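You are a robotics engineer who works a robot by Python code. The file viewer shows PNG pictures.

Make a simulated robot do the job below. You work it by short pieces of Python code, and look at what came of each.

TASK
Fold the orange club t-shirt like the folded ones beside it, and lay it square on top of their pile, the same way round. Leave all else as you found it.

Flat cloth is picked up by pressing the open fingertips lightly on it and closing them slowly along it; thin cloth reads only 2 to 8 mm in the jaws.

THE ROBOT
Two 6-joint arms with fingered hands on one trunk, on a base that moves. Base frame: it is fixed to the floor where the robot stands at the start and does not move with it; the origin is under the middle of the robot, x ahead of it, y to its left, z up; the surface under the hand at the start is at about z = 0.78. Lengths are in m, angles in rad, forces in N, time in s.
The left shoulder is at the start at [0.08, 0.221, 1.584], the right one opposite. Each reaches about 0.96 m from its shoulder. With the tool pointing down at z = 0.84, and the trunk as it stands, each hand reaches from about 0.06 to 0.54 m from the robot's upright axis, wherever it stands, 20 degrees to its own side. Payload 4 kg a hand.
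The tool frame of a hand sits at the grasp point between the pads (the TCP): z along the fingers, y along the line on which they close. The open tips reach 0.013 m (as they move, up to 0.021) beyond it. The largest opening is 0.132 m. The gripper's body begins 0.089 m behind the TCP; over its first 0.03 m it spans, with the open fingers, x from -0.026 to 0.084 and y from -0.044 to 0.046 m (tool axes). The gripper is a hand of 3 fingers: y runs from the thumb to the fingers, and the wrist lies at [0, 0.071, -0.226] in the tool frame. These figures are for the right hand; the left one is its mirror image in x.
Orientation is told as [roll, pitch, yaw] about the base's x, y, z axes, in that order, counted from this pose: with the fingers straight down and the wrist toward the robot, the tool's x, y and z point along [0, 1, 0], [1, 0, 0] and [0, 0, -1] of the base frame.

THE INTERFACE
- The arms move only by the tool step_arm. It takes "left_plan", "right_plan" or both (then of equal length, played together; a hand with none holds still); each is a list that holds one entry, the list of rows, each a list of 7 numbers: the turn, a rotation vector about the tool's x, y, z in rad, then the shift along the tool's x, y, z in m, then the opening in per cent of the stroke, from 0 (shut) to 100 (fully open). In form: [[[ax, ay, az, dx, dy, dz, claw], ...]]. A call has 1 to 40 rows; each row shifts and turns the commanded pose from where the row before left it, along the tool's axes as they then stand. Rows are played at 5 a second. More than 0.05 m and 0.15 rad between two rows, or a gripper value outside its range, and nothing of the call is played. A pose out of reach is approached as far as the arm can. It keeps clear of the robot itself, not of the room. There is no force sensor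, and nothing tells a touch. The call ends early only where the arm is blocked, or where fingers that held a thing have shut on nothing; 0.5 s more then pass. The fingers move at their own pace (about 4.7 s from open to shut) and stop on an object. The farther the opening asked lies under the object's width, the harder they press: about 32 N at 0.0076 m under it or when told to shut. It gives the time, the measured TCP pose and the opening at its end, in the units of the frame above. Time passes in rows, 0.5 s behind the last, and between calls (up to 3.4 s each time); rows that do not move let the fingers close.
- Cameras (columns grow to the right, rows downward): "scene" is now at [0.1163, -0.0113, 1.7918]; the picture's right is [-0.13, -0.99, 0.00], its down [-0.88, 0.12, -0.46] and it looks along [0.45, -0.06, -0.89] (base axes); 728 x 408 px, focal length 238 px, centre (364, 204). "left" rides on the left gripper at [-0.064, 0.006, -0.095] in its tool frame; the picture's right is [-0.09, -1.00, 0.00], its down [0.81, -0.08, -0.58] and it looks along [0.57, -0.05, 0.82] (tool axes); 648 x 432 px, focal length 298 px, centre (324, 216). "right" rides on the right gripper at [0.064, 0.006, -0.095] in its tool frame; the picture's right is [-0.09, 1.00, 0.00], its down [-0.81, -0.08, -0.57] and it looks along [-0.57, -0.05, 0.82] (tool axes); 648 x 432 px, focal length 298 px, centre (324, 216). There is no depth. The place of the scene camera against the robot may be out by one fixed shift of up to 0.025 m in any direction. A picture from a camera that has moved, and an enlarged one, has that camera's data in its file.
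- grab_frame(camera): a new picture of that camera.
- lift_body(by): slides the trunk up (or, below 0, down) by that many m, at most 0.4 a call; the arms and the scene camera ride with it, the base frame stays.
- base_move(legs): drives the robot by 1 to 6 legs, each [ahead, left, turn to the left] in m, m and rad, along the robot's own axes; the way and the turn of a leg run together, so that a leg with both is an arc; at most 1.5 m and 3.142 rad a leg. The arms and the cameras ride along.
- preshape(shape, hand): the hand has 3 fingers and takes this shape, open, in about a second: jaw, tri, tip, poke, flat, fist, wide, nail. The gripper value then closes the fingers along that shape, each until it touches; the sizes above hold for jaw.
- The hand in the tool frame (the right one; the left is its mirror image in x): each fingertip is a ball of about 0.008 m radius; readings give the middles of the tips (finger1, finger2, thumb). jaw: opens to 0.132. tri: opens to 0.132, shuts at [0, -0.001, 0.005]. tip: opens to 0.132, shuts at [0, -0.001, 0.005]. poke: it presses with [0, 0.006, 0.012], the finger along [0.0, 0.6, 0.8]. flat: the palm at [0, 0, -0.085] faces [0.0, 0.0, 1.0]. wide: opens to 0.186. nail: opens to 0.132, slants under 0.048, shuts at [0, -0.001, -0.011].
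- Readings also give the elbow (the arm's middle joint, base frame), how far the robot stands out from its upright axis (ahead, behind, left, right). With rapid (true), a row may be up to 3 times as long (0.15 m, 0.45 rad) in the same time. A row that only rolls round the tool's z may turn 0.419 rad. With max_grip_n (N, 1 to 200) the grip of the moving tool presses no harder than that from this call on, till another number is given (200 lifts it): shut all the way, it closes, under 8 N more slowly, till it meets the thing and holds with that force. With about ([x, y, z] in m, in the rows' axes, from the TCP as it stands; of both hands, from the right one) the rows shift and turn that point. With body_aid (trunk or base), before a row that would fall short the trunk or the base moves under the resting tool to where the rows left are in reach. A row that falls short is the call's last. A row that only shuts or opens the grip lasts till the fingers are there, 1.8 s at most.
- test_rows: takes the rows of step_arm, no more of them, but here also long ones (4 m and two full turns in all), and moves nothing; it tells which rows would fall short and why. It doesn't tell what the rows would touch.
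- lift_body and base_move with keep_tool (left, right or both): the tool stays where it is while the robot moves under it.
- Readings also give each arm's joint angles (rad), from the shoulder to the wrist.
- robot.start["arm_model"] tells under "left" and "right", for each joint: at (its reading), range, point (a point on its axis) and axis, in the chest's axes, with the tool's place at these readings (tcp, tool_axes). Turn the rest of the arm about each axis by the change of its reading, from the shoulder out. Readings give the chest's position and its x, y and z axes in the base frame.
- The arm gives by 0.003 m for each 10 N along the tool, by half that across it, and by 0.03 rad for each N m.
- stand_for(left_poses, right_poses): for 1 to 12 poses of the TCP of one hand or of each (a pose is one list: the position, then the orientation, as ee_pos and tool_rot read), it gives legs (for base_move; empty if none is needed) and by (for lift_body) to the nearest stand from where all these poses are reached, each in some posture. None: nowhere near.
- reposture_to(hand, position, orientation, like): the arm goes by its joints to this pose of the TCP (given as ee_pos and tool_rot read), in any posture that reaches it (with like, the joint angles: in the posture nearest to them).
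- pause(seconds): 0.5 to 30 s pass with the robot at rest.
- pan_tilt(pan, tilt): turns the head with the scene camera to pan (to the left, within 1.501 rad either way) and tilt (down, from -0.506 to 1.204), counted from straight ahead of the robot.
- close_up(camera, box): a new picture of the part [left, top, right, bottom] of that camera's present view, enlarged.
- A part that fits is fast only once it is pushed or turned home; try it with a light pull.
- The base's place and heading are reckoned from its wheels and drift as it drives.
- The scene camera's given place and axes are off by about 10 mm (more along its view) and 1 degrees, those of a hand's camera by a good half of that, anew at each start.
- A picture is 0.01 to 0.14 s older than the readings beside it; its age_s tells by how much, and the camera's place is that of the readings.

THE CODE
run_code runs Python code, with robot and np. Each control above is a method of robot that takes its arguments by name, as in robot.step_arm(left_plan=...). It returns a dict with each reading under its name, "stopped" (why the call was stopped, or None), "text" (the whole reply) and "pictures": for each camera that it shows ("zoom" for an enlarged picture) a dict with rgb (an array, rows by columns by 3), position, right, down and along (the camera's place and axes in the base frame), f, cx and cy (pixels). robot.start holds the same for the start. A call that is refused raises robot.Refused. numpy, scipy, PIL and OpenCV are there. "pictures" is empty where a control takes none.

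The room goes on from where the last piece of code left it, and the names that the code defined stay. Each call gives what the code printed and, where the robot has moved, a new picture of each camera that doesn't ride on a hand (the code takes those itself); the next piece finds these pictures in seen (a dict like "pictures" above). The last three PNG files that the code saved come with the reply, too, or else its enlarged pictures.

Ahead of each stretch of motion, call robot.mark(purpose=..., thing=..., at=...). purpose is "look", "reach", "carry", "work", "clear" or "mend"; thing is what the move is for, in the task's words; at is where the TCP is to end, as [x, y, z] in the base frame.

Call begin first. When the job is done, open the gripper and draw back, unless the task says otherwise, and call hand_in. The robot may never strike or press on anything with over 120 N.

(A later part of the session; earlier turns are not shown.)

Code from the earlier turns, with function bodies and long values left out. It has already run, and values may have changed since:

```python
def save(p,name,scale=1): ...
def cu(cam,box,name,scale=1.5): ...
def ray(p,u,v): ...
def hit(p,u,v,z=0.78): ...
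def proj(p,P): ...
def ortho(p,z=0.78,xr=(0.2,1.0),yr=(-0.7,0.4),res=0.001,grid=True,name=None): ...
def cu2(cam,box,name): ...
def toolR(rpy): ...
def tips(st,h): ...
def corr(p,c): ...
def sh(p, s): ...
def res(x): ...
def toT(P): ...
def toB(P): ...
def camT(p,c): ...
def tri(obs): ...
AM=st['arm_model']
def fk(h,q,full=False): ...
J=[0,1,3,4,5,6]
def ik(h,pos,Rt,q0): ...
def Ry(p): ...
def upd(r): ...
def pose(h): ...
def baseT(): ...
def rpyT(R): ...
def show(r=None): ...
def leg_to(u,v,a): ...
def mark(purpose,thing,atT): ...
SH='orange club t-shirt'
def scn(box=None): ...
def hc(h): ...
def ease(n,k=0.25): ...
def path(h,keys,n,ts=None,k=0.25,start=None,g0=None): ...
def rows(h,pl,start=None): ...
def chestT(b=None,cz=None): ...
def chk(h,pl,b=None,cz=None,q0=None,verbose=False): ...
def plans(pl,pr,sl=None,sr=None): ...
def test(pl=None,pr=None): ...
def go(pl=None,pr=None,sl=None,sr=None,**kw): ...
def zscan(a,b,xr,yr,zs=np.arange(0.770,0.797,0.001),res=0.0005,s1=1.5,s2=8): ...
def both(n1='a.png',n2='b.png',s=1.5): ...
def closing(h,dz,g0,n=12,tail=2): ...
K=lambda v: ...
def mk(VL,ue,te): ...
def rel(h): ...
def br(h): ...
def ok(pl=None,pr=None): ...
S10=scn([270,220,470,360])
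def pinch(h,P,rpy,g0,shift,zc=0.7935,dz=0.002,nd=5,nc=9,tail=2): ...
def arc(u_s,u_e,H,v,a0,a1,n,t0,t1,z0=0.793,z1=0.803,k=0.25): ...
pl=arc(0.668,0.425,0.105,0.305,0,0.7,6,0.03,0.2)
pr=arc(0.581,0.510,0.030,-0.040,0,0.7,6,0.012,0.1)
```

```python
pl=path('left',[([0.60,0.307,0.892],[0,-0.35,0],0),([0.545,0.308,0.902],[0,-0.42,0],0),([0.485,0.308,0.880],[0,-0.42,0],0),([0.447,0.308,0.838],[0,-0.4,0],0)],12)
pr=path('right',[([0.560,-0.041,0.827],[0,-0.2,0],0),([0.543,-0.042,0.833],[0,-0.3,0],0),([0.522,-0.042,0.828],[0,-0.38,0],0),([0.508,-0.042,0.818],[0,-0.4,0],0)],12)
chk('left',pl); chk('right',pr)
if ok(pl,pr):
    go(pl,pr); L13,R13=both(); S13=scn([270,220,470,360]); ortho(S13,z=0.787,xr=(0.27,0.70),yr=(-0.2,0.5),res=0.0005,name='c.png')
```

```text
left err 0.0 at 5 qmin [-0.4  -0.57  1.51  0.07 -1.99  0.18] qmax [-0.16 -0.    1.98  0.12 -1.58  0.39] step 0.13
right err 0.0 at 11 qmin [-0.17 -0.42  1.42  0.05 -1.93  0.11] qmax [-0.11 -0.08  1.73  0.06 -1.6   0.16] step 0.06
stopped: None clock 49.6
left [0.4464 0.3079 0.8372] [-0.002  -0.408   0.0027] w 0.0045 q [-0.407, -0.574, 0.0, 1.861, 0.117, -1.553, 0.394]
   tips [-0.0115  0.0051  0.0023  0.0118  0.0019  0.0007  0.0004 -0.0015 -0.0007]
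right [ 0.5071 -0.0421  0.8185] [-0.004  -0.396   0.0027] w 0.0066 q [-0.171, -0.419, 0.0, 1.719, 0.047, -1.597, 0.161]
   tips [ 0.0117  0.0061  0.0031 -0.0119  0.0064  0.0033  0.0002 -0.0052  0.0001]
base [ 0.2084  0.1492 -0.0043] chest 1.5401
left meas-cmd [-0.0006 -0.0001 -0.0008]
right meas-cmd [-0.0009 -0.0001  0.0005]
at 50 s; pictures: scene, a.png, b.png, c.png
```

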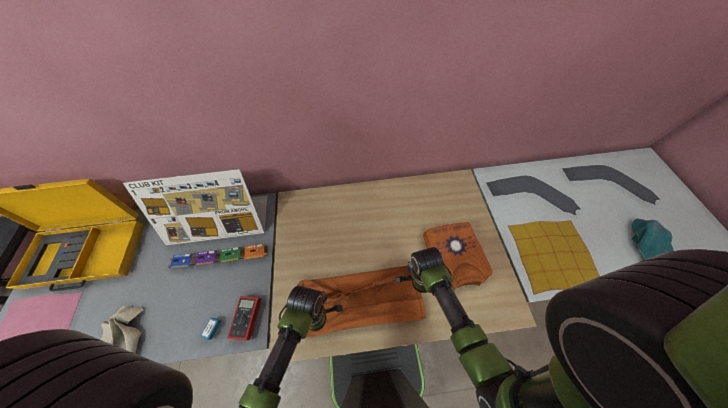

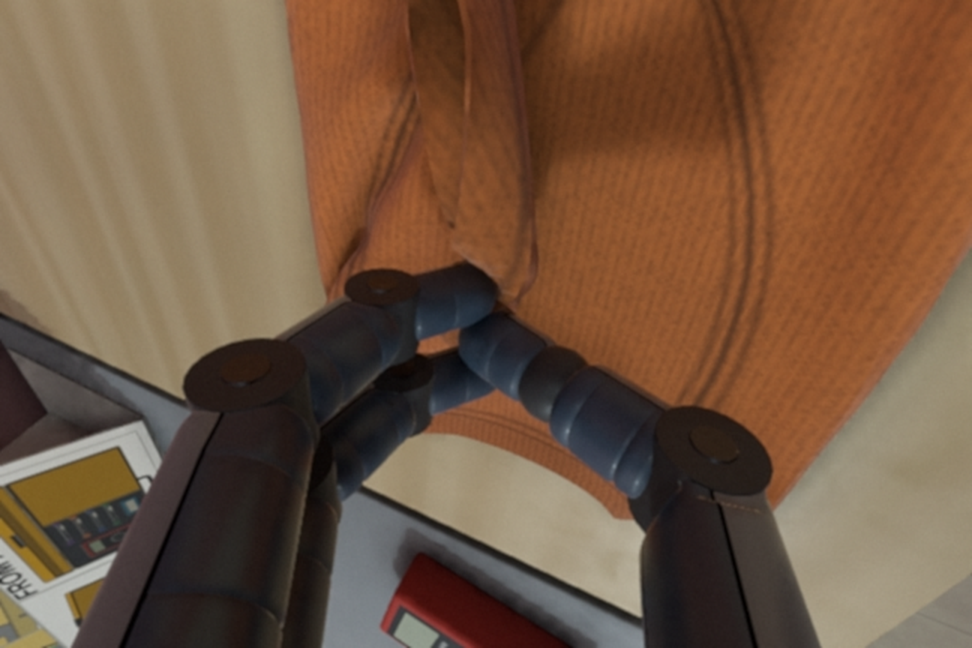

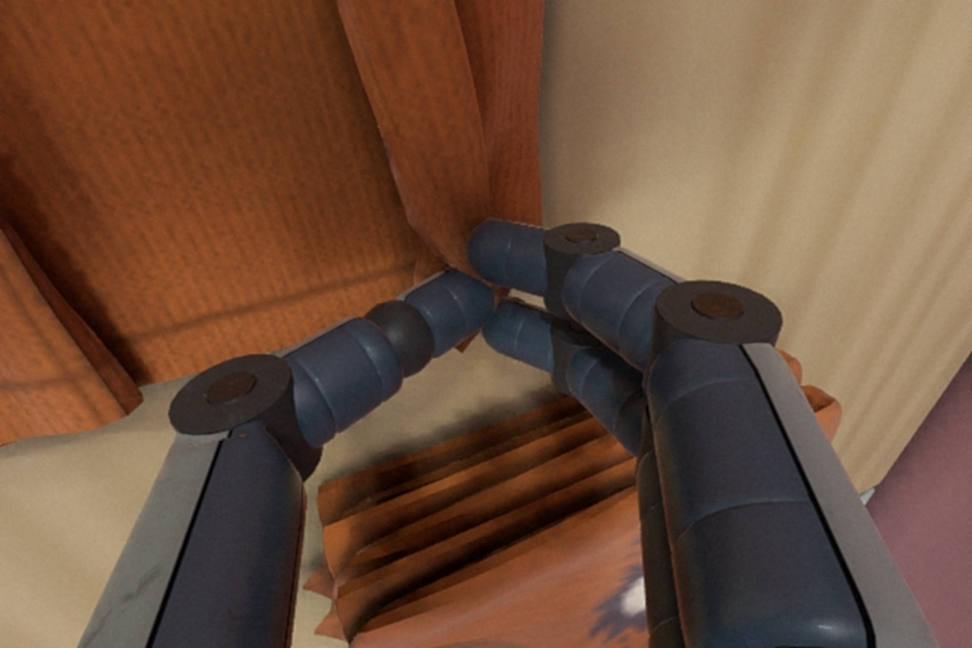

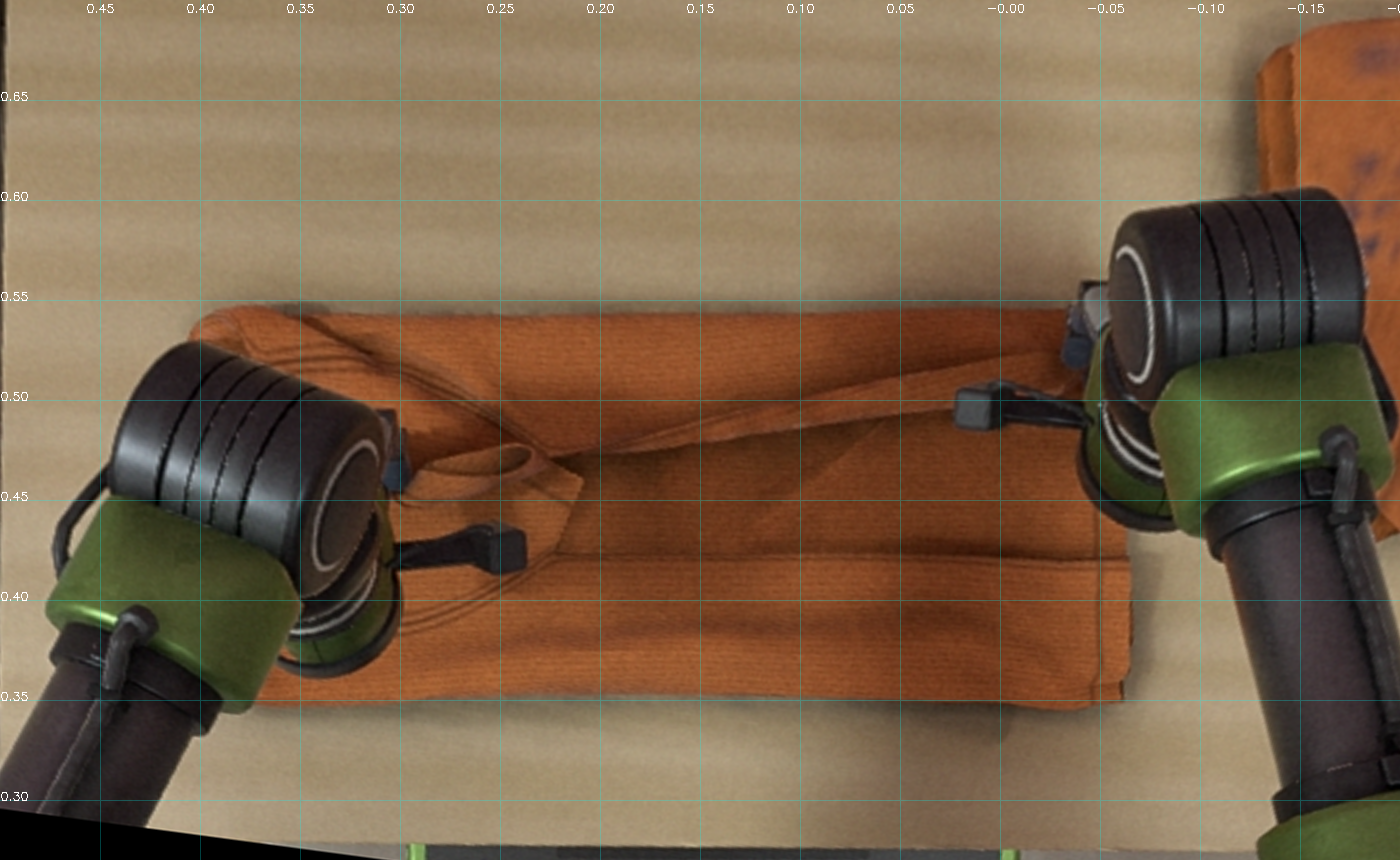

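```python
pl=path('left',[([0.430,0.310,0.820],[0,-0.35,0],0),([0.420,0.311,0.809],[0,-0.3,0],0)],5)
pr=path('right',[([0.506,-0.043,0.811],[0,-0.35,0],0),([0.505,-0.043,0.806],[0,-0.3,0],0)],5)
pl+=path('left',[([0.400,0.311,0.809],[0,-0.15,0],22)],8,start=pl[-1][:2],g0=5)
pr+=path('right',[([0.485,-0.043,0.806],[0,-0.15,0],22)],8,start=pr[-1][:2],g0=5)
chk('left',pl); chk('right',pr)
mark('work',SH,pl[-1][0])
if ok(pl,pr):
    go(pl,pr); L13,R13=both(); S13=scn([270,220,470,360]); ortho(S13,z=0.787,xr=(0.27,0.70),yr=(-0.2,0.5),res=0.0005,name='c.png')
```

```text
left err 0.0 at 10 qmin [-0.4  -0.57  1.74  0.12 -1.75  0.34] qmax [-0.35 -0.51  1.85  0.19 -1.57  0.39] step 0.03
right err 0.0 at 10 qmin [-0.16 -0.41  1.61  0.05 -1.84  0.13] qmax [-0.14 -0.31  1.71  0.07 -1.62  0.15] step 0.03
stopped: None clock 52.6
left [0.4008 0.3114 0.8094] [ 0.005  -0.152  -0.0013] w 0.0285 q [-0.361, -0.511, 0.0, 1.738, 0.183, -1.74, 0.349]
   tips [-0.0129  0.0226  0.0052  0.0115  0.0222  0.0055  0.0009 -0.0236  0.0037]
right [ 0.4857 -0.0426  0.8061] [ 0.005  -0.155  -0.0013] w 0.0282 q [-0.136, -0.319, 0.0, 1.607, 0.075, -1.824, 0.129]
   tips [ 0.0122  0.0216  0.0044 -0.0124  0.0218  0.0047 -0.0006 -0.0237  0.0036]
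base [ 0.2084  0.1492 -0.0043] chest 1.5401
left meas-cmd [0.0008 0.0004 0.0004]
right meas-cmd [0.0007 0.0004 0.0001]
at 53 s; pictures: scene, a.png, b.png, c.png
```

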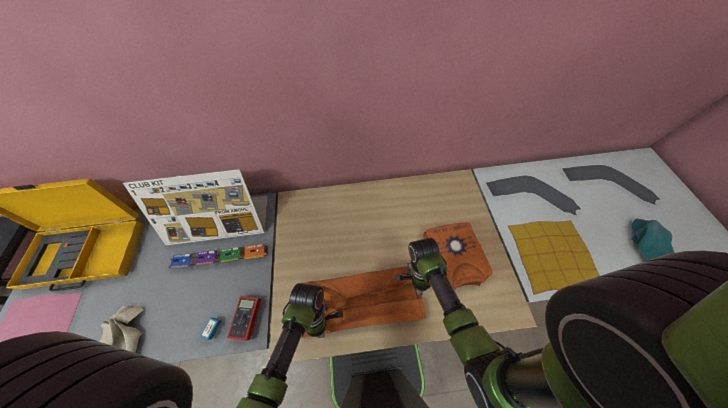

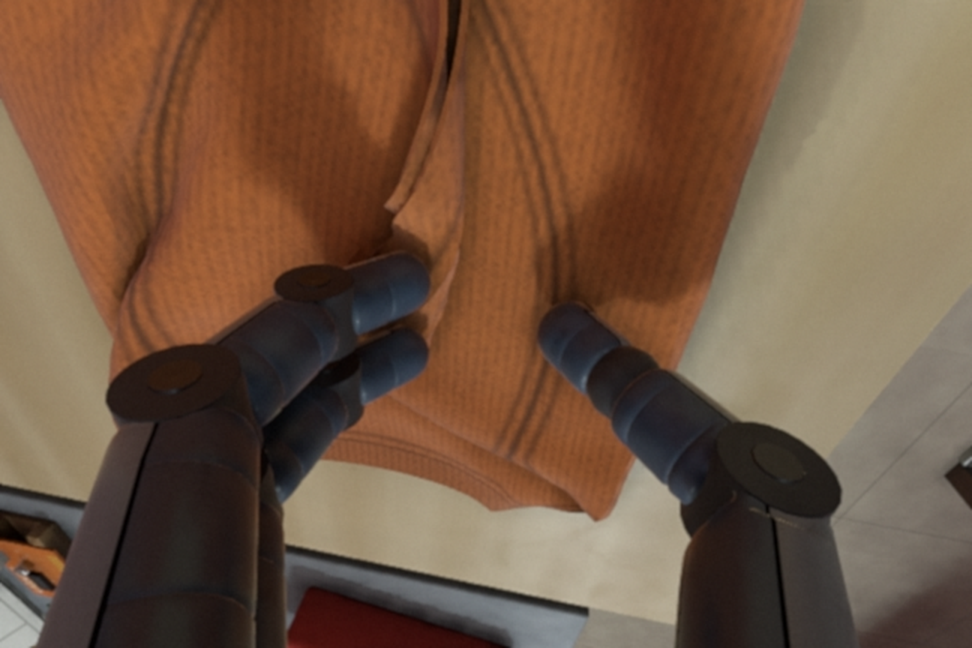

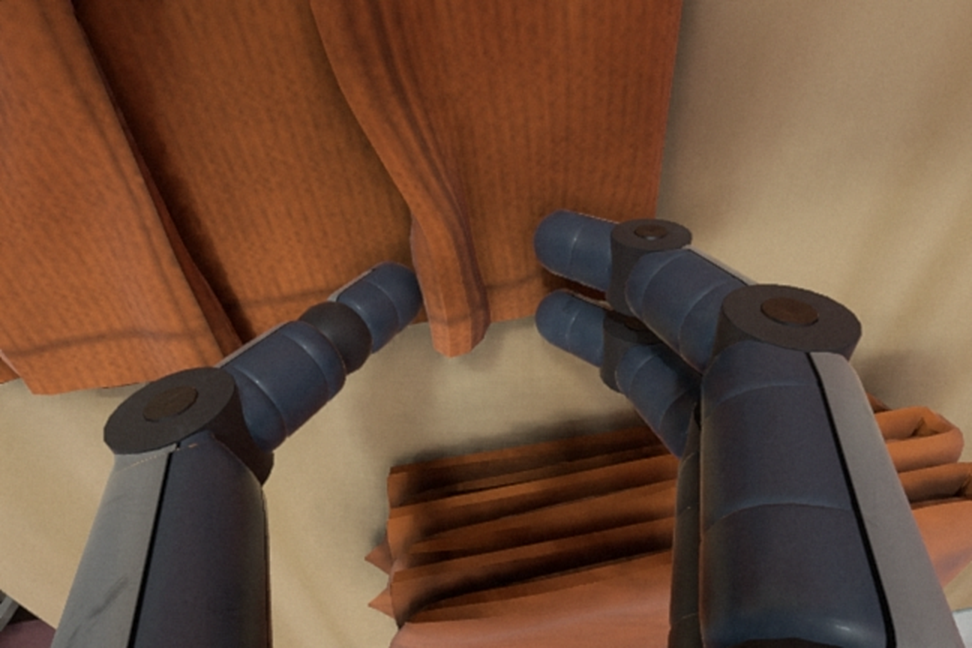

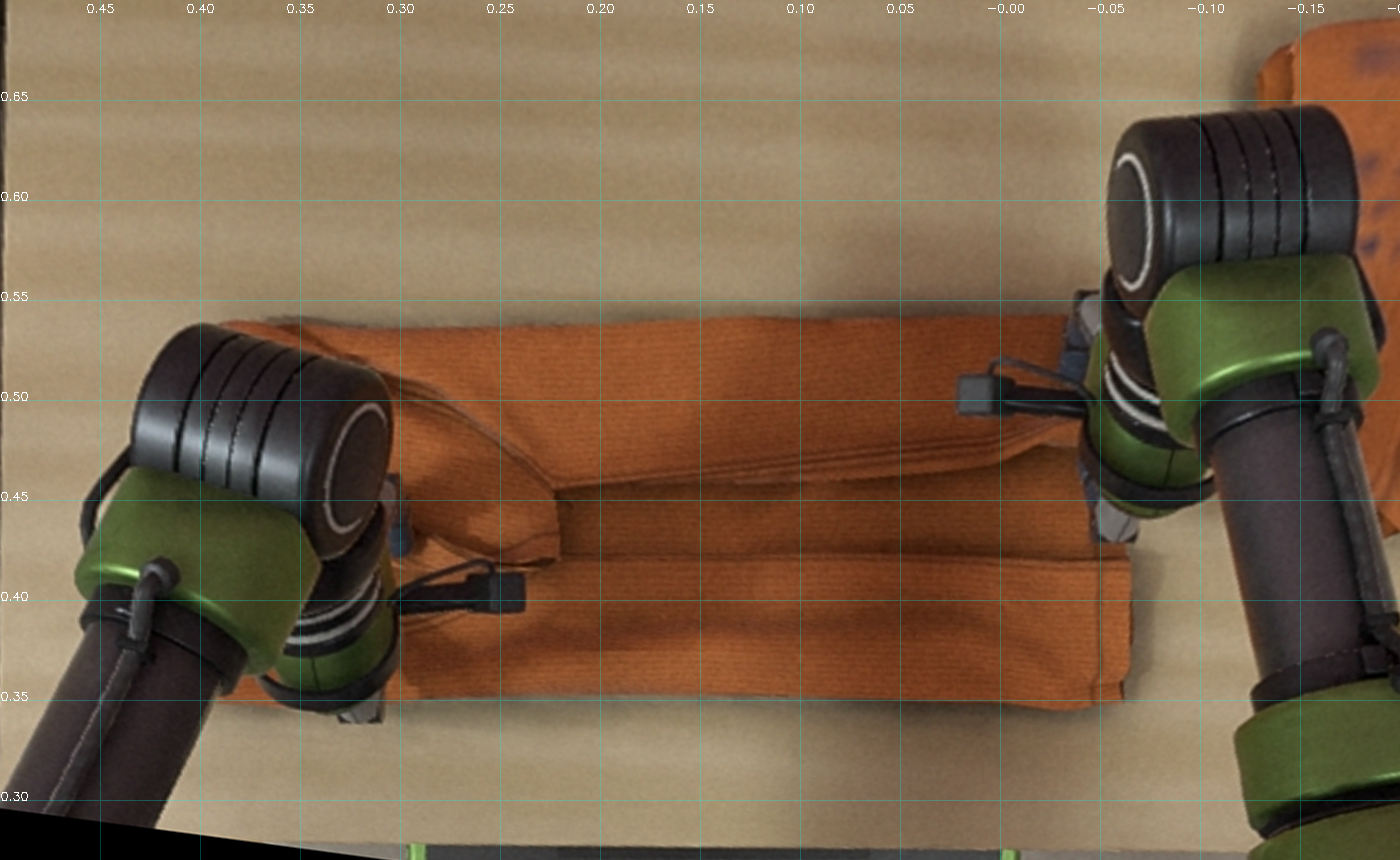

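```python
pl=path('left',[([0.378,0.311,0.811],[0,-0.05,0],22),([0.362,0.311,0.818],[0,-0.05,0],22),([0.352,0.311,0.85],[0,-0.2,0],22)],9,ts=[1,2,3.2])
pr=path('right',[([0.468,-0.043,0.809],[0,-0.1,0],22),([0.455,-0.043,0.818],[0,-0.1,0],22),([0.447,-0.043,0.85],[0,-0.25,0],22)],9,ts=[1,2,3.2])
chk('left',pl); chk('right',pr)
mark('clear',SH,pl[-1][0])
if ok(pl,pr):
    go(pl,pr); L14,R14=both(); S14=scn([270,220,470,360]); ortho(S14,z=0.787,xr=(0.27,0.70),yr=(-0.2,0.5),res=0.0005,name='c.png')
```

```text
left err 0.0 at 1 qmin [-0.55 -0.69  1.73  0.19 -1.84  0.34] qmax [-0.35 -0.5   1.95  0.26 -1.7   0.53] step 0.06
right err 0.0 at 1 qmin [-0.18 -0.51  1.61  0.08 -1.9   0.13] qmax [-0.13 -0.32  1.88  0.08 -1.81  0.18] step 0.07
stopped: None clock 55.8
left [0.3513 0.3109 0.8497] [-0.003  -0.197   0.0007] w 0.0285 q [-0.552, -0.689, 0.0, 1.946, 0.26, -1.688, 0.527]
   tips [-0.0129  0.0226  0.0052  0.0115  0.0222  0.0055  0.0009 -0.0236  0.0037]
right [ 0.4474 -0.0431  0.8493] [ 0.     -0.244   0.0007] w 0.0282 q [-0.183, -0.506, 0.0, 1.866, 0.08, -1.808, 0.18]
   tips [ 0.0122  0.0216  0.0044 -0.0126  0.0224  0.0066 -0.0006 -0.0237  0.0036]
base [ 0.2084  0.1492 -0.0043] chest 1.5401
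left meas-cmd [-0.0007 -0.0001 -0.0003]
right meas-cmd [ 0.0004 -0.0001 -0.0007]
at 56 s; pictures: scene, a.png, b.png, c.png
```

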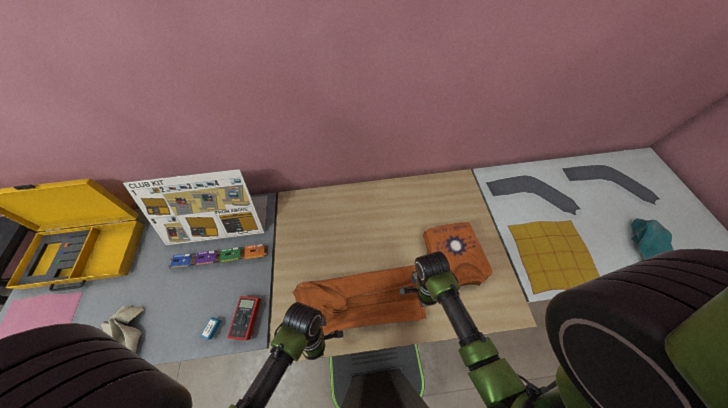

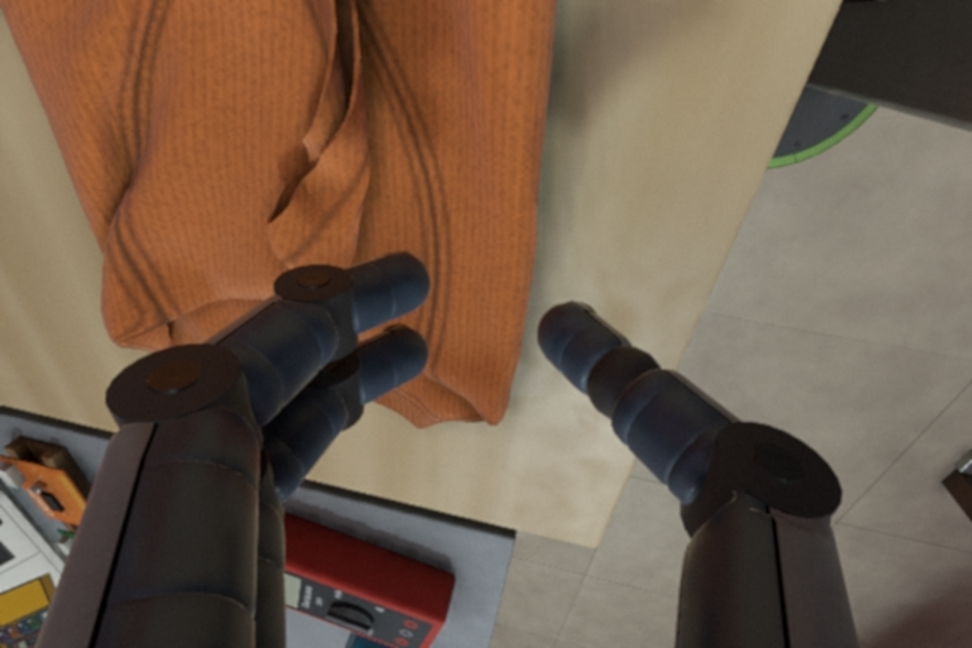

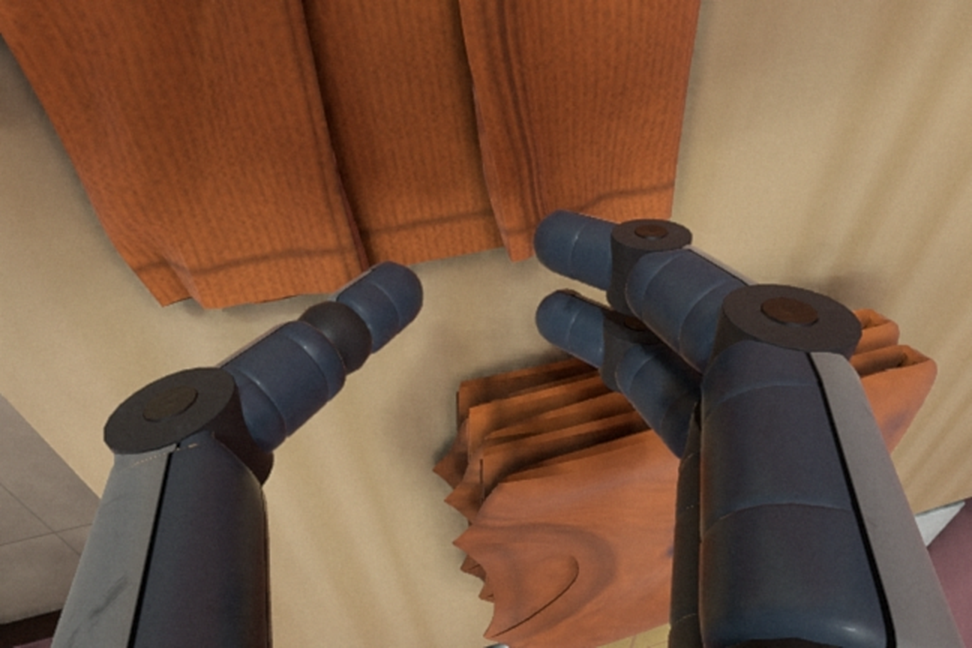

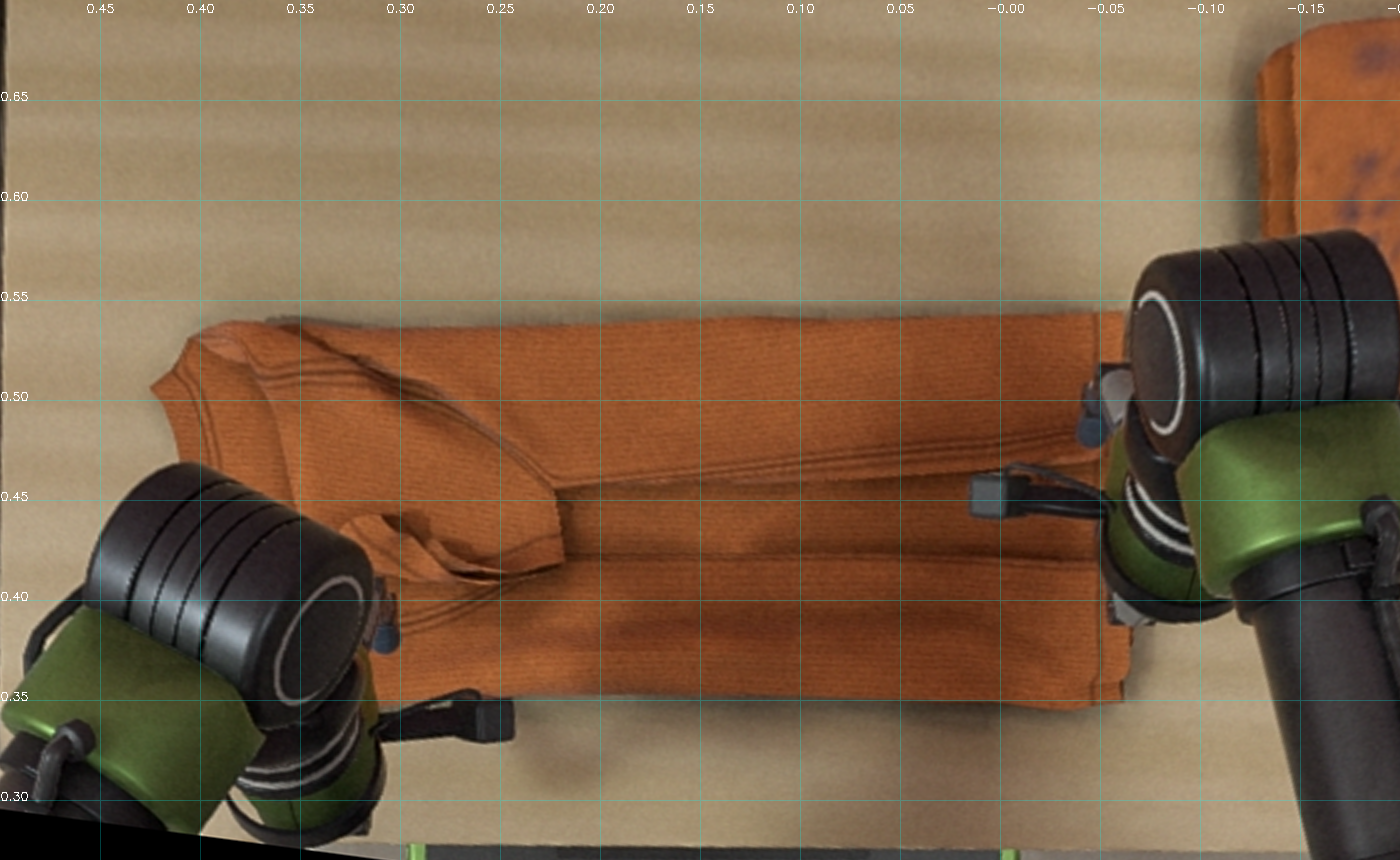

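```python
z=cu('left',[30,0,330,260],'a.png'); z=cu('right',[50,80,470,260],'b.png'); z=cu('scene',[285,270,365,325],'c.png')
```

```text
at 56 s; pictures: a.png, b.png, c.png
```

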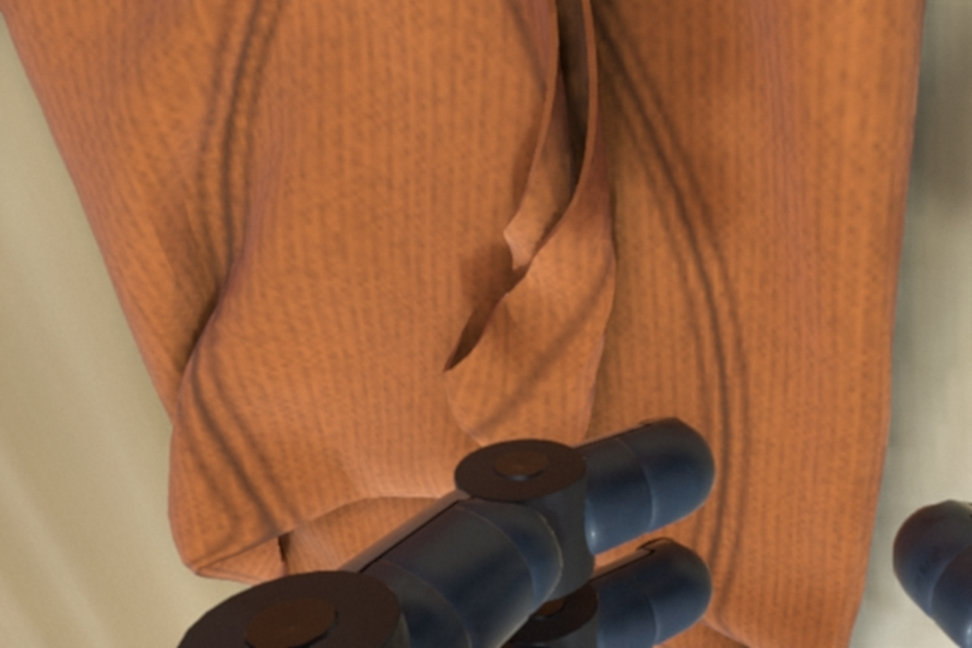

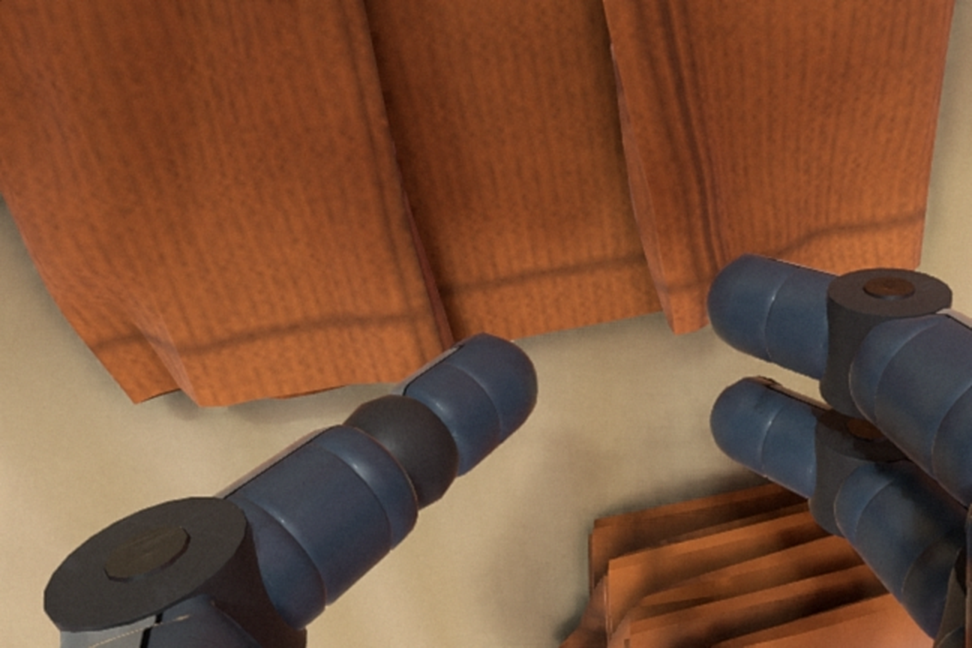

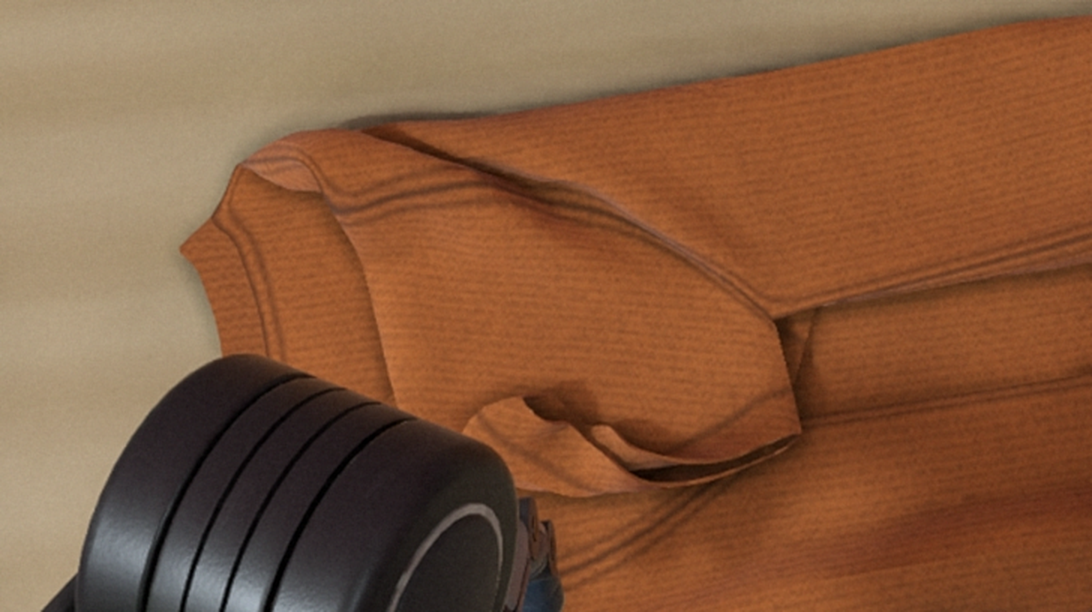

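```python
def RY(yaw,tilt=0,roll=0): return toolR([roll,-tilt,yaw])
def segd(a,b,c,d):
    t=np.linspace(0,1,9); A=a+np.outer(t,b-a); B=c+np.outer(t,d-c); return np.linalg.norm(A[:,None]-B[None],axis=2).min()
def caps(h,q):
    pos,Rt,P=fk(h,q,True); sx=1 if h=='right' else -1
    ax=np.cross(P[4]-P[2],P[5]-P[4]); ax/=np.linalg.norm(ax)+1e-9
    T=lambda *a: pos+Rt@np.array(a)
    return [(P[1],P[2],0.065),(P[2],P[3],0.058),(P[3],P[4],0.04),(P[4]-0.02*ax,P[4]+0.02*ax,0.048),(P[4],T(0,0,-0.14),0.042),(T(0,0,-0.14),T(0,0,-0.10),0.042),
            (T(0,-0.04,-0.06),T(0,0.04,-0.06),0.026),(T(0,0,-0.1),T(sx*0.064,0.006,-0.095),0.02)]
def gap(qL,qR):
    A,B=caps('left',qL),caps('right',qR); return min(segd(a,b,c,d)-r-s for a,b,r in A for c,d,s in B)
def ikT(h,p,Rq,b,cz,q0):
    c,Rc=chestT(b,cz); return ik(h,Rc.T@(np.array(p)-c)+[0,0,0.003],Rc.T@Rq,q0)
def evalseq(seq,b,cz,verbose=False):
    qL=np.array([-.3,0.1,0,1.3,0,-1.7,0.3]); qR=np.array([-.3,0.1,0,1.3,0,-1.7,0.3]); E=0;G=9;W=0;EL=9
    for (pL,RL),(pR,RR) in seq:
        qL,e1=ikT('left',pL,RL,b,cz,qL); qR,e2=ikT('right',pR,RR,b,cz,qR); g=gap(qL,qR)
        E=max(E,e1,e2); G=min(G,g); W=max(W,abs(qL[5]),abs(qR[5])); EL=min(EL,qL[3],qR[3])
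        if verbose: print(np.round(pL,2),qL[J].round(2),qR[J].round(2),round(e1,3),round(e2,3),round(g,3))
        elif E>0.003: break
    return E,G,W,EL
uL,uR=0.371,0.521
def seq3(yl,yr):
    return [(([uL,v,z],RY(yl,t)),([uR,v,z],RY(yr,t))) for v,z,t in ((-0.025,0.797,0),(0.372,0.815,0.1),(0.20,0.80,0.2),(0.05,0.93,0.45),(0.175,0.97,0.55),(0.30,0.92,0.4))]
import itertools,time
t=time.time(); out=[]
for ph,u0,v0,cz,y in itertools.product((25,35,45),(0.08,0.14),(-0.12,-0.05,0.03),(1.50,1.54),(65,)):
    e=evalseq(seq3(np.radians(y),np.radians(y)),(u0,v0,np.radians(ph)),cz)
    if e[0]<0.003: print(ph,u0,v0,cz,y,np.round(e,3))
print(time.time()-t)
```

```text
45 0.14 0.03 1.54 65 [ 0.    -0.021  1.96   0.477]
2.697791576385498
at 56 s; pictures: none, as the robot has not moved
```

```python
t=time.time(); out=[]
for ph,u0,v0,cz,(yl,yr) in itertools.product((10,25,40),(0.10,0.16),(-0.10,-0.02,0.06,0.14),(1.52,1.57),((65,65),(90,60),(110,60),(90,-90),(70,-70),(110,-70),(-70,-70))):
    e=evalseq(seq3(np.radians(yl),np.radians(yr)) if yr>0 else [(([uL,v,z],RY(np.radians(yl),tl if yl>0 else tr)),([uR,v,z],RY(np.radians(yr),tr))) for v,z,tl,tr in ((-0.025,0.797,0,0),(0.372,0.815,0.1,0.1),(0.20,0.80,0.2,-0.2),(0.05,0.93,0.45,0.3),(0.175,0.97,0.55,0.3),(0.30,0.92,0.4,0.3))],(u0,v0,np.radians(ph)),cz)
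    if e[0]<0.003: out.append((round(e[1],3),ph,u0,v0,cz,yl,yr,round(e[2],2),round(e[3],2)))
for o in sorted(out)[::-1][:25]: print([float(x) for x in o])
print(time.time()-t)
evalseq(seq3(np.radians(65),np.radians(65)),(0.14,-0.05,np.radians(40)),1.54,True)
```

```text
[0.016, 40.0, 0.16, -0.02, 1.52, 70.0, -70.0, 1.89, 0.86]
[0.013, 40.0, 0.16, -0.02, 1.57, 70.0, -70.0, 1.74, 0.37]
[0.007, 25.0, 0.16, -0.02, 1.52, 90.0, -90.0, 1.8, 0.27]
[0.005, 40.0, 0.16, -0.02, 1.52, 90.0, -90.0, 1.81, 0.91]
[0.002, 40.0, 0.16, -0.02, 1.57, 90.0, -90.0, 1.66, 0.51]
[-0.002, 40.0, 0.16, -0.02, 1.52, 110.0, -70.0, 1.77, 0.86]
[-0.005, 40.0, 0.16, -0.02, 1.57, 110.0, -70.0, 1.62, 0.37]
[-0.006, 40.0, 0.1, -0.02, 1.52, 70.0, -70.0, 1.88, 0.68]
[-0.01, 25.0, 0.16, 0.06, 1.52, 70.0, -70.0, 1.83, 0.94]
[-0.012, 25.0, 0.16, 0.06, 1.57, 70.0, -70.0, 1.69, 0.57]
[-0.013, 10.0, 0.16, 0.06, 1.52, 70.0, -70.0, 1.85, 0.49]
[-0.017, 40.0, 0.1, -0.02, 1.52, 90.0, -90.0, 1.81, 0.76]
[-0.02, 25.0, 0.16, 0.06, 1.52, 90.0, -90.0, 1.75, 0.99]
[-0.021, 40.0, 0.16, -0.02, 1.57, -70.0, -70.0, 1.9, 0.37]
[-0.021, 25.0, 0.16, 0.06, 1.57, 90.0, -90.0, 1.61, 0.66]
[-0.022, 10.0, 0.16, 0.06, 1.52, 90.0, -90.0, 1.72, 0.62]
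[-0.024, 40.0, 0.1, -0.02, 1.52, 110.0, -70.0, 1.77, 0.68]
[-0.025, 40.0, 0.16, 0.06, 1.52, 70.0, -70.0, 1.82, 1.21]
[-0.025, 25.0, 0.16, 0.06, 1.52, 110.0, -70.0, 1.73, 0.94]
[-0.027, 10.0, 0.16, 0.06, 1.52, 110.0, -70.0, 1.69, 0.49]
[-0.028, 40.0, 0.16, 0.06, 1.57, 70.0, -70.0, 1.68, 0.94]
[-0.028, 25.0, 0.16, 0.06, 1.57, 110.0, -70.0, 1.58, 0.57]
[-0.029, 25.0, 0.1, 0.06, 1.52, 70.0, -70.0, 1.82, 0.76]
[-0.033, 40.0, 0.16, 0.06, 1.52, 90.0, 60.0, 2.01, 0.8]
[-0.033, 40.0, 0.16, 0.06, 1.52, 90.0, -90.0, 1.78, 1.25]
35.74990677833557
[ 0.37 -0.02  0.8 ] [-1.07  0.04  1.22  0.71 -1.38  1.32] [-0.08 -0.16  1.43 -0.24 -1.93 -0.36] 0.0 0.0 0.01
[0.37 0.37 0.82] [-0.06  0.14  1.17  0.28 -1.84  0.5 ] [-0.55  0.78  0.21  0.06 -1.49  0.09] 0.0 0.054 -0.003
[0.37 0.2  0.8 ] [-0.54 -0.09  1.4   0.41 -1.6   0.93] [-0.42  0.71  0.03 -0.01 -1.33 -0.01] 0.0 0.048 0.047
[0.37 0.05 0.93] [-1.17 -0.13  1.82  0.25 -1.68  1.64] [-0.13  0.73  0.03 -0.06 -1.45 -0.32] 0.0 0.24 0.09
[0.37 0.18 0.97] [-0.86 -0.24  2.02  0.15 -1.82  1.34] [-0.38  0.89  0.03 -0.   -1.48 -0.06] 0.0 0.217 0.07
[0.37 0.3  0.92] [-0.35 -0.16  1.83  0.22 -1.87  0.83] [-0.51  0.92  0.03  0.02 -1.42  0.07] 0.0 0.091 0.049
at 56 s; pictures: none, as the robot has not moved
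```

```python
def ikT(h,p,Rq,b,cz,q0):
    c,Rc=chestT(b,cz); pc=Rc.T@(np.array(p)-c)+[0,0,0.003]; Rr=Rc.T@Rq
    w=pc+Rr@[0,0.071,-0.226]-np.array(AM[h]['point'][1]); d=np.linalg.norm(w)
    l1,l2=0.377,0.345; el=np.arccos(np.clip((d*d-l1*l1-l2*l2)/(2*l1*l2),-1,0.98))
    q=np.array(q0,float); az=np.arctan2(w[1],w[0]); q[0]=az if h=='left' else -az; q[3]=el+0.2; q[1]=np.arctan2(np.hypot(w[0],w[1]),-w[2])-el/2-0.1
    best=ik(h,pc,Rr,q)
    if best[1]>0.002:
        for j5,j7 in((0,0),(0.6,1.2),(-0.6,-1.2)):
            q[4],q[5],q[6]=j5,-1.5,j7; r=ik(h,pc,Rr,q)
            if r[1]<best[1]: best=r
            if best[1]<0.002: break
    return best
t=time.time(); out=[]
for ph,u0,v0,cz,(yl,yr) in itertools.product((35,45,55),(0.09,0.14),(-0.18,-0.11,-0.04),(1.52,1.56),((65,65),(90,70),(70,45),(110,70))):
    e=evalseq(seq3(np.radians(yl),np.radians(yr)),(u0,v0,np.radians(ph)),cz)
    if e[0]<0.003: out.append((round(e[1],3),ph,u0,v0,cz,yl,yr,round(e[2],2),round(e[3],2)))
for o in sorted(out)[::-1][:15]: print([float(x) for x in o])
print(time.time()-t)
evalseq(seq3(np.radians(65),np.radians(65)),(0.14,-0.05,np.radians(40)),1.54,True)
```

```text
[-0.005, 55.0, 0.14, -0.04, 1.52, 70.0, 45.0, 1.99, 0.44]
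[-0.006, 55.0, 0.14, -0.04, 1.52, 65.0, 65.0, 2.01, 0.33]
[-0.013, 55.0, 0.14, -0.04, 1.52, 90.0, 70.0, 2.01, 0.32]
[-0.039, 55.0, 0.14, -0.04, 1.52, 110.0, 70.0, 2.01, 0.32]
25.57382845878601
[ 0.37 -0.02  0.8 ] [-1.07  0.04  1.22  0.71 -1.38  1.32] [-0.08 -0.16  1.43 -0.24 -1.93 -0.36] 0.0 0.0 0.01
[0.37 0.37 0.82] [-0.06  0.14  1.17  0.28 -1.84  0.5 ] [-0.55  0.78  0.21  0.06 -1.49  0.09] 0.0 0.054 -0.003
[0.37 0.2  0.8 ] [-0.54 -0.09  1.4   0.41 -1.6   0.93] [-0.42  0.22  1.02 -0.01 -1.75 -0.01] 0.0 0.0 0.024
[0.37 0.05 0.93] [-1.17 -0.13  1.82  0.25 -1.68  1.64] [-0.15 -0.36  2.02 -0.07 -1.89 -0.3 ] 0.0 0.0 0.021
[0.37 0.18 0.97] [-0.86 -0.24  2.02  0.15 -1.82  1.34] [-0.39 -0.14  1.93 -0.01 -1.94 -0.05] 0.0 0.0 0.024
[0.37 0.3  0.92] [-0.35 -0.16  1.83  0.22 -1.87  0.83] [-0.51  0.26  1.33  0.02 -1.89  0.08] 0.0 0.0 0.024
at 56 s; pictures: none, as the robot has not moved
```

```python
def sq(yl,yr,items): return [(([uL,v,z],RY(np.radians(yl),t)),([uR,v,z],RY(np.radians(yr),t))) for v,z,t in items]
A_=((-0.025,0.797,0),(0.02,0.88,0.3),(0.09,0.945,0.5)); B_=((0.372,0.815,0.1),(0.20,0.80,0.2),(0.26,0.945,0.5),(0.33,0.88,0.3))
t=time.time(); out=[]
for ph,u0,cz,(yl,yr) in itertools.product((30,40,50),(0.06,0.12),(1.53,1.56),((65,65),(75,55),(60,70))):
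    ra=[(round(evalseq(sq(yl,yr,A_),(u0,v0,np.radians(ph)),cz)[1],3) if evalseq(sq(yl,yr,A_),(u0,v0,np.radians(ph)),cz)[0]<0.003 else -1,v0) for v0 in (-0.28,-0.2,-0.12)]
    rb=[]
    for v0 in (-0.04,0.04,0.12):
        e=evalseq(sq(yl,yr,B_),(u0,v0,np.radians(ph)),cz); rb.append((round(e[1],3) if e[0]<0.003 else -1,v0))
    print(ph,u0,cz,yl,yr,[float(a) for a,_ in ra],[float(a) for a,_ in rb])
print(time.time()-t)
```

```text
30 0.06 1.53 65 65 [-1.0, 0.021, 0.009] [-1.0, -1.0, 0.002]
30 0.06 1.53 75 55 [-1.0, 0.007, 0.007] [-1.0, -1.0, -0.001]
30 0.06 1.53 60 70 [-1.0, 0.012, -0.001] [-1.0, -1.0, -0.001]
30 0.06 1.56 65 65 [-1.0, -1.0, 0.01] [-1.0, -1.0, -1.0]
30 0.06 1.56 75 55 [-1.0, -1.0, 0.007] [-1.0, -1.0, -1.0]
30 0.06 1.56 60 70 [-1.0, -1.0, 0.004] [-1.0, -1.0, -1.0]
30 0.12 1.53 65 65 [-1.0, 0.024, 0.02] [-1.0, -1.0, 0.015]
30 0.12 1.53 75 55 [-1.0, 0.007, 0.007] [-1.0, -1.0, 0.007]
30 0.12 1.53 60 70 [-1.0, 0.017, 0.01] [-1.0, -1.0, 0.012]
30 0.12 1.56 65 65 [-1.0, 0.024, 0.022] [-1.0, -1.0, 0.017]
30 0.12 1.56 75 55 [-1.0, 0.007, 0.007] [-1.0, -1.0, 0.007]
30 0.12 1.56 60 70 [-1.0, 0.02, 0.011] [-1.0, -1.0, 0.014]
40 0.06 1.53 65 65 [-1.0, 0.019, 0.005] [-1.0, -1.0, -0.003]
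40 0.06 1.53 75 55 [-1.0, 0.007, 0.007] [-1.0, -1.0, -0.004]
40 0.06 1.53 60 70 [-1.0, 0.008, -0.004] [-1.0, -1.0, -0.006]
40 0.06 1.56 65 65 [-1.0, 0.019, 0.007] [-1.0, -1.0, 0.0]
40 0.06 1.56 75 55 [-1.0, 0.007, 0.005] [-1.0, -1.0, -0.007]
40 0.06 1.56 60 70 [-1.0, 0.012, -0.001] [-1.0, -1.0, -0.003]
40 0.12 1.53 65 65 [0.024, 0.024, 0.018] [-1.0, 0.023, 0.012]
40 0.12 1.53 75 55 [0.007, 0.007, 0.007] [-1.0, 0.007, 0.007]
40 0.12 1.53 60 70 [0.021, 0.016, 0.008] [-1.0, 0.022, 0.009]
40 0.12 1.56 65 65 [-1.0, 0.024, 0.02] [-1.0, -1.0, 0.014]
40 0.12 1.56 75 55 [-1.0, 0.007, 0.007] [-1.0, -1.0, 0.007]
40 0.12 1.56 60 70 [-1.0, 0.018, 0.009] [-1.0, -1.0, 0.011]
50 0.06 1.53 65 65 [0.024, 0.015, -0.001] [-1.0, 0.008, -0.01]
50 0.06 1.53 75 55 [0.007, 0.007, 0.002] [-1.0, 0.005, -0.012]
50 0.06 1.53 60 70 [0.013, 0.004, -0.01] [-1.0, 0.005, -0.013]
50 0.06 1.56 65 65 [0.024, 0.016, 0.001] [-1.0, -1.0, -0.007]
50 0.06 1.56 75 55 [0.007, 0.007, 0.001] [-1.0, -1.0, -0.015]
50 0.06 1.56 60 70 [0.019, 0.006, -0.007] [-1.0, -1.0, -0.01]
50 0.12 1.53 65 65 [0.024, 0.024, 0.014] [-1.0, 0.023, 0.006]
50 0.12 1.53 75 55 [0.007, 0.007, 0.007] [-1.0, 0.007, 0.006]
50 0.12 1.53 60 70 [0.021, 0.014, 0.004] [-1.0, 0.019, 0.003]
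50 0.12 1.56 65 65 [0.024, 0.024, 0.015] [-1.0, 0.024, 0.008]
50 0.12 1.56 75 55 [0.007, 0.007, 0.007] [-1.0, 0.007, 0.004]
50 0.12 1.56 60 70 [0.02, 0.015, 0.006] [-1.0, 0.02, 0.005]
26.33674693107605
at 56 s; pictures: none, as the robot has not moved
```

```python
pl=path('left',[([0.42,0.305,0.842],[0,-0.15,0],0),([0.462,0.302,0.822],[0,-0.05,0],0),([0.458,0.302,0.8065],[0,0,0],0)],9,ts=[1.3,2.3,3])
pl+=path('left',[([0.392,0.302,0.8065],[0,0,0],0),([0.378,0.30,0.815],[0,-0.05,0],0),([0.378,0.285,0.85],[0,-0.2,0],0)],11,ts=[3,3.8,5],start=pl[-1][:2])
chk('left',pl)
mark('work',SH,[0.392,0.302,0.8065])
if ok(pl,None):
    go(pl,None); L15=hc('left'); save(L15,'a.png',1.5); S15=scn([270,220,470,360]); ortho(S15,z=0.787,xr=(0.27,0.70),yr=(-0.2,0.5),res=0.0005,name='c.png')
```

```text
left err 0.0 at 6 qmin [-0.6  -0.66  1.55  0.17 -1.96  0.27] qmax [-0.26 -0.27  1.94  0.28 -1.73  0.6 ] step 0.09
stopped: None clock 61.2
left [0.378  0.2848 0.8496] [-0.     -0.197  -0.0013] w 0.0012 q [-0.613, -0.597, 0.0, 1.909, 0.284, -1.726, 0.6]
   tips [-0.0119  0.0065  0.0051  0.0113  0.0065  0.0051 -0.0002 -0.0053  0.0002]
right [ 0.4476 -0.0432  0.8492] [ 0.     -0.244   0.0007] w 0.0282 q [-0.183, -0.504, 0.0, 1.866, 0.08, -1.808, 0.18]
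   tips [ 0.0122  0.0216  0.0044 -0.0126  0.0224  0.0066 -0.0006 -0.0237  0.0036]
base [ 0.2084  0.1492 -0.0043] chest 1.5401
left meas-cmd [ 0.     -0.0002 -0.0004]
at 61 s; pictures: scene, a.png, c.png
```

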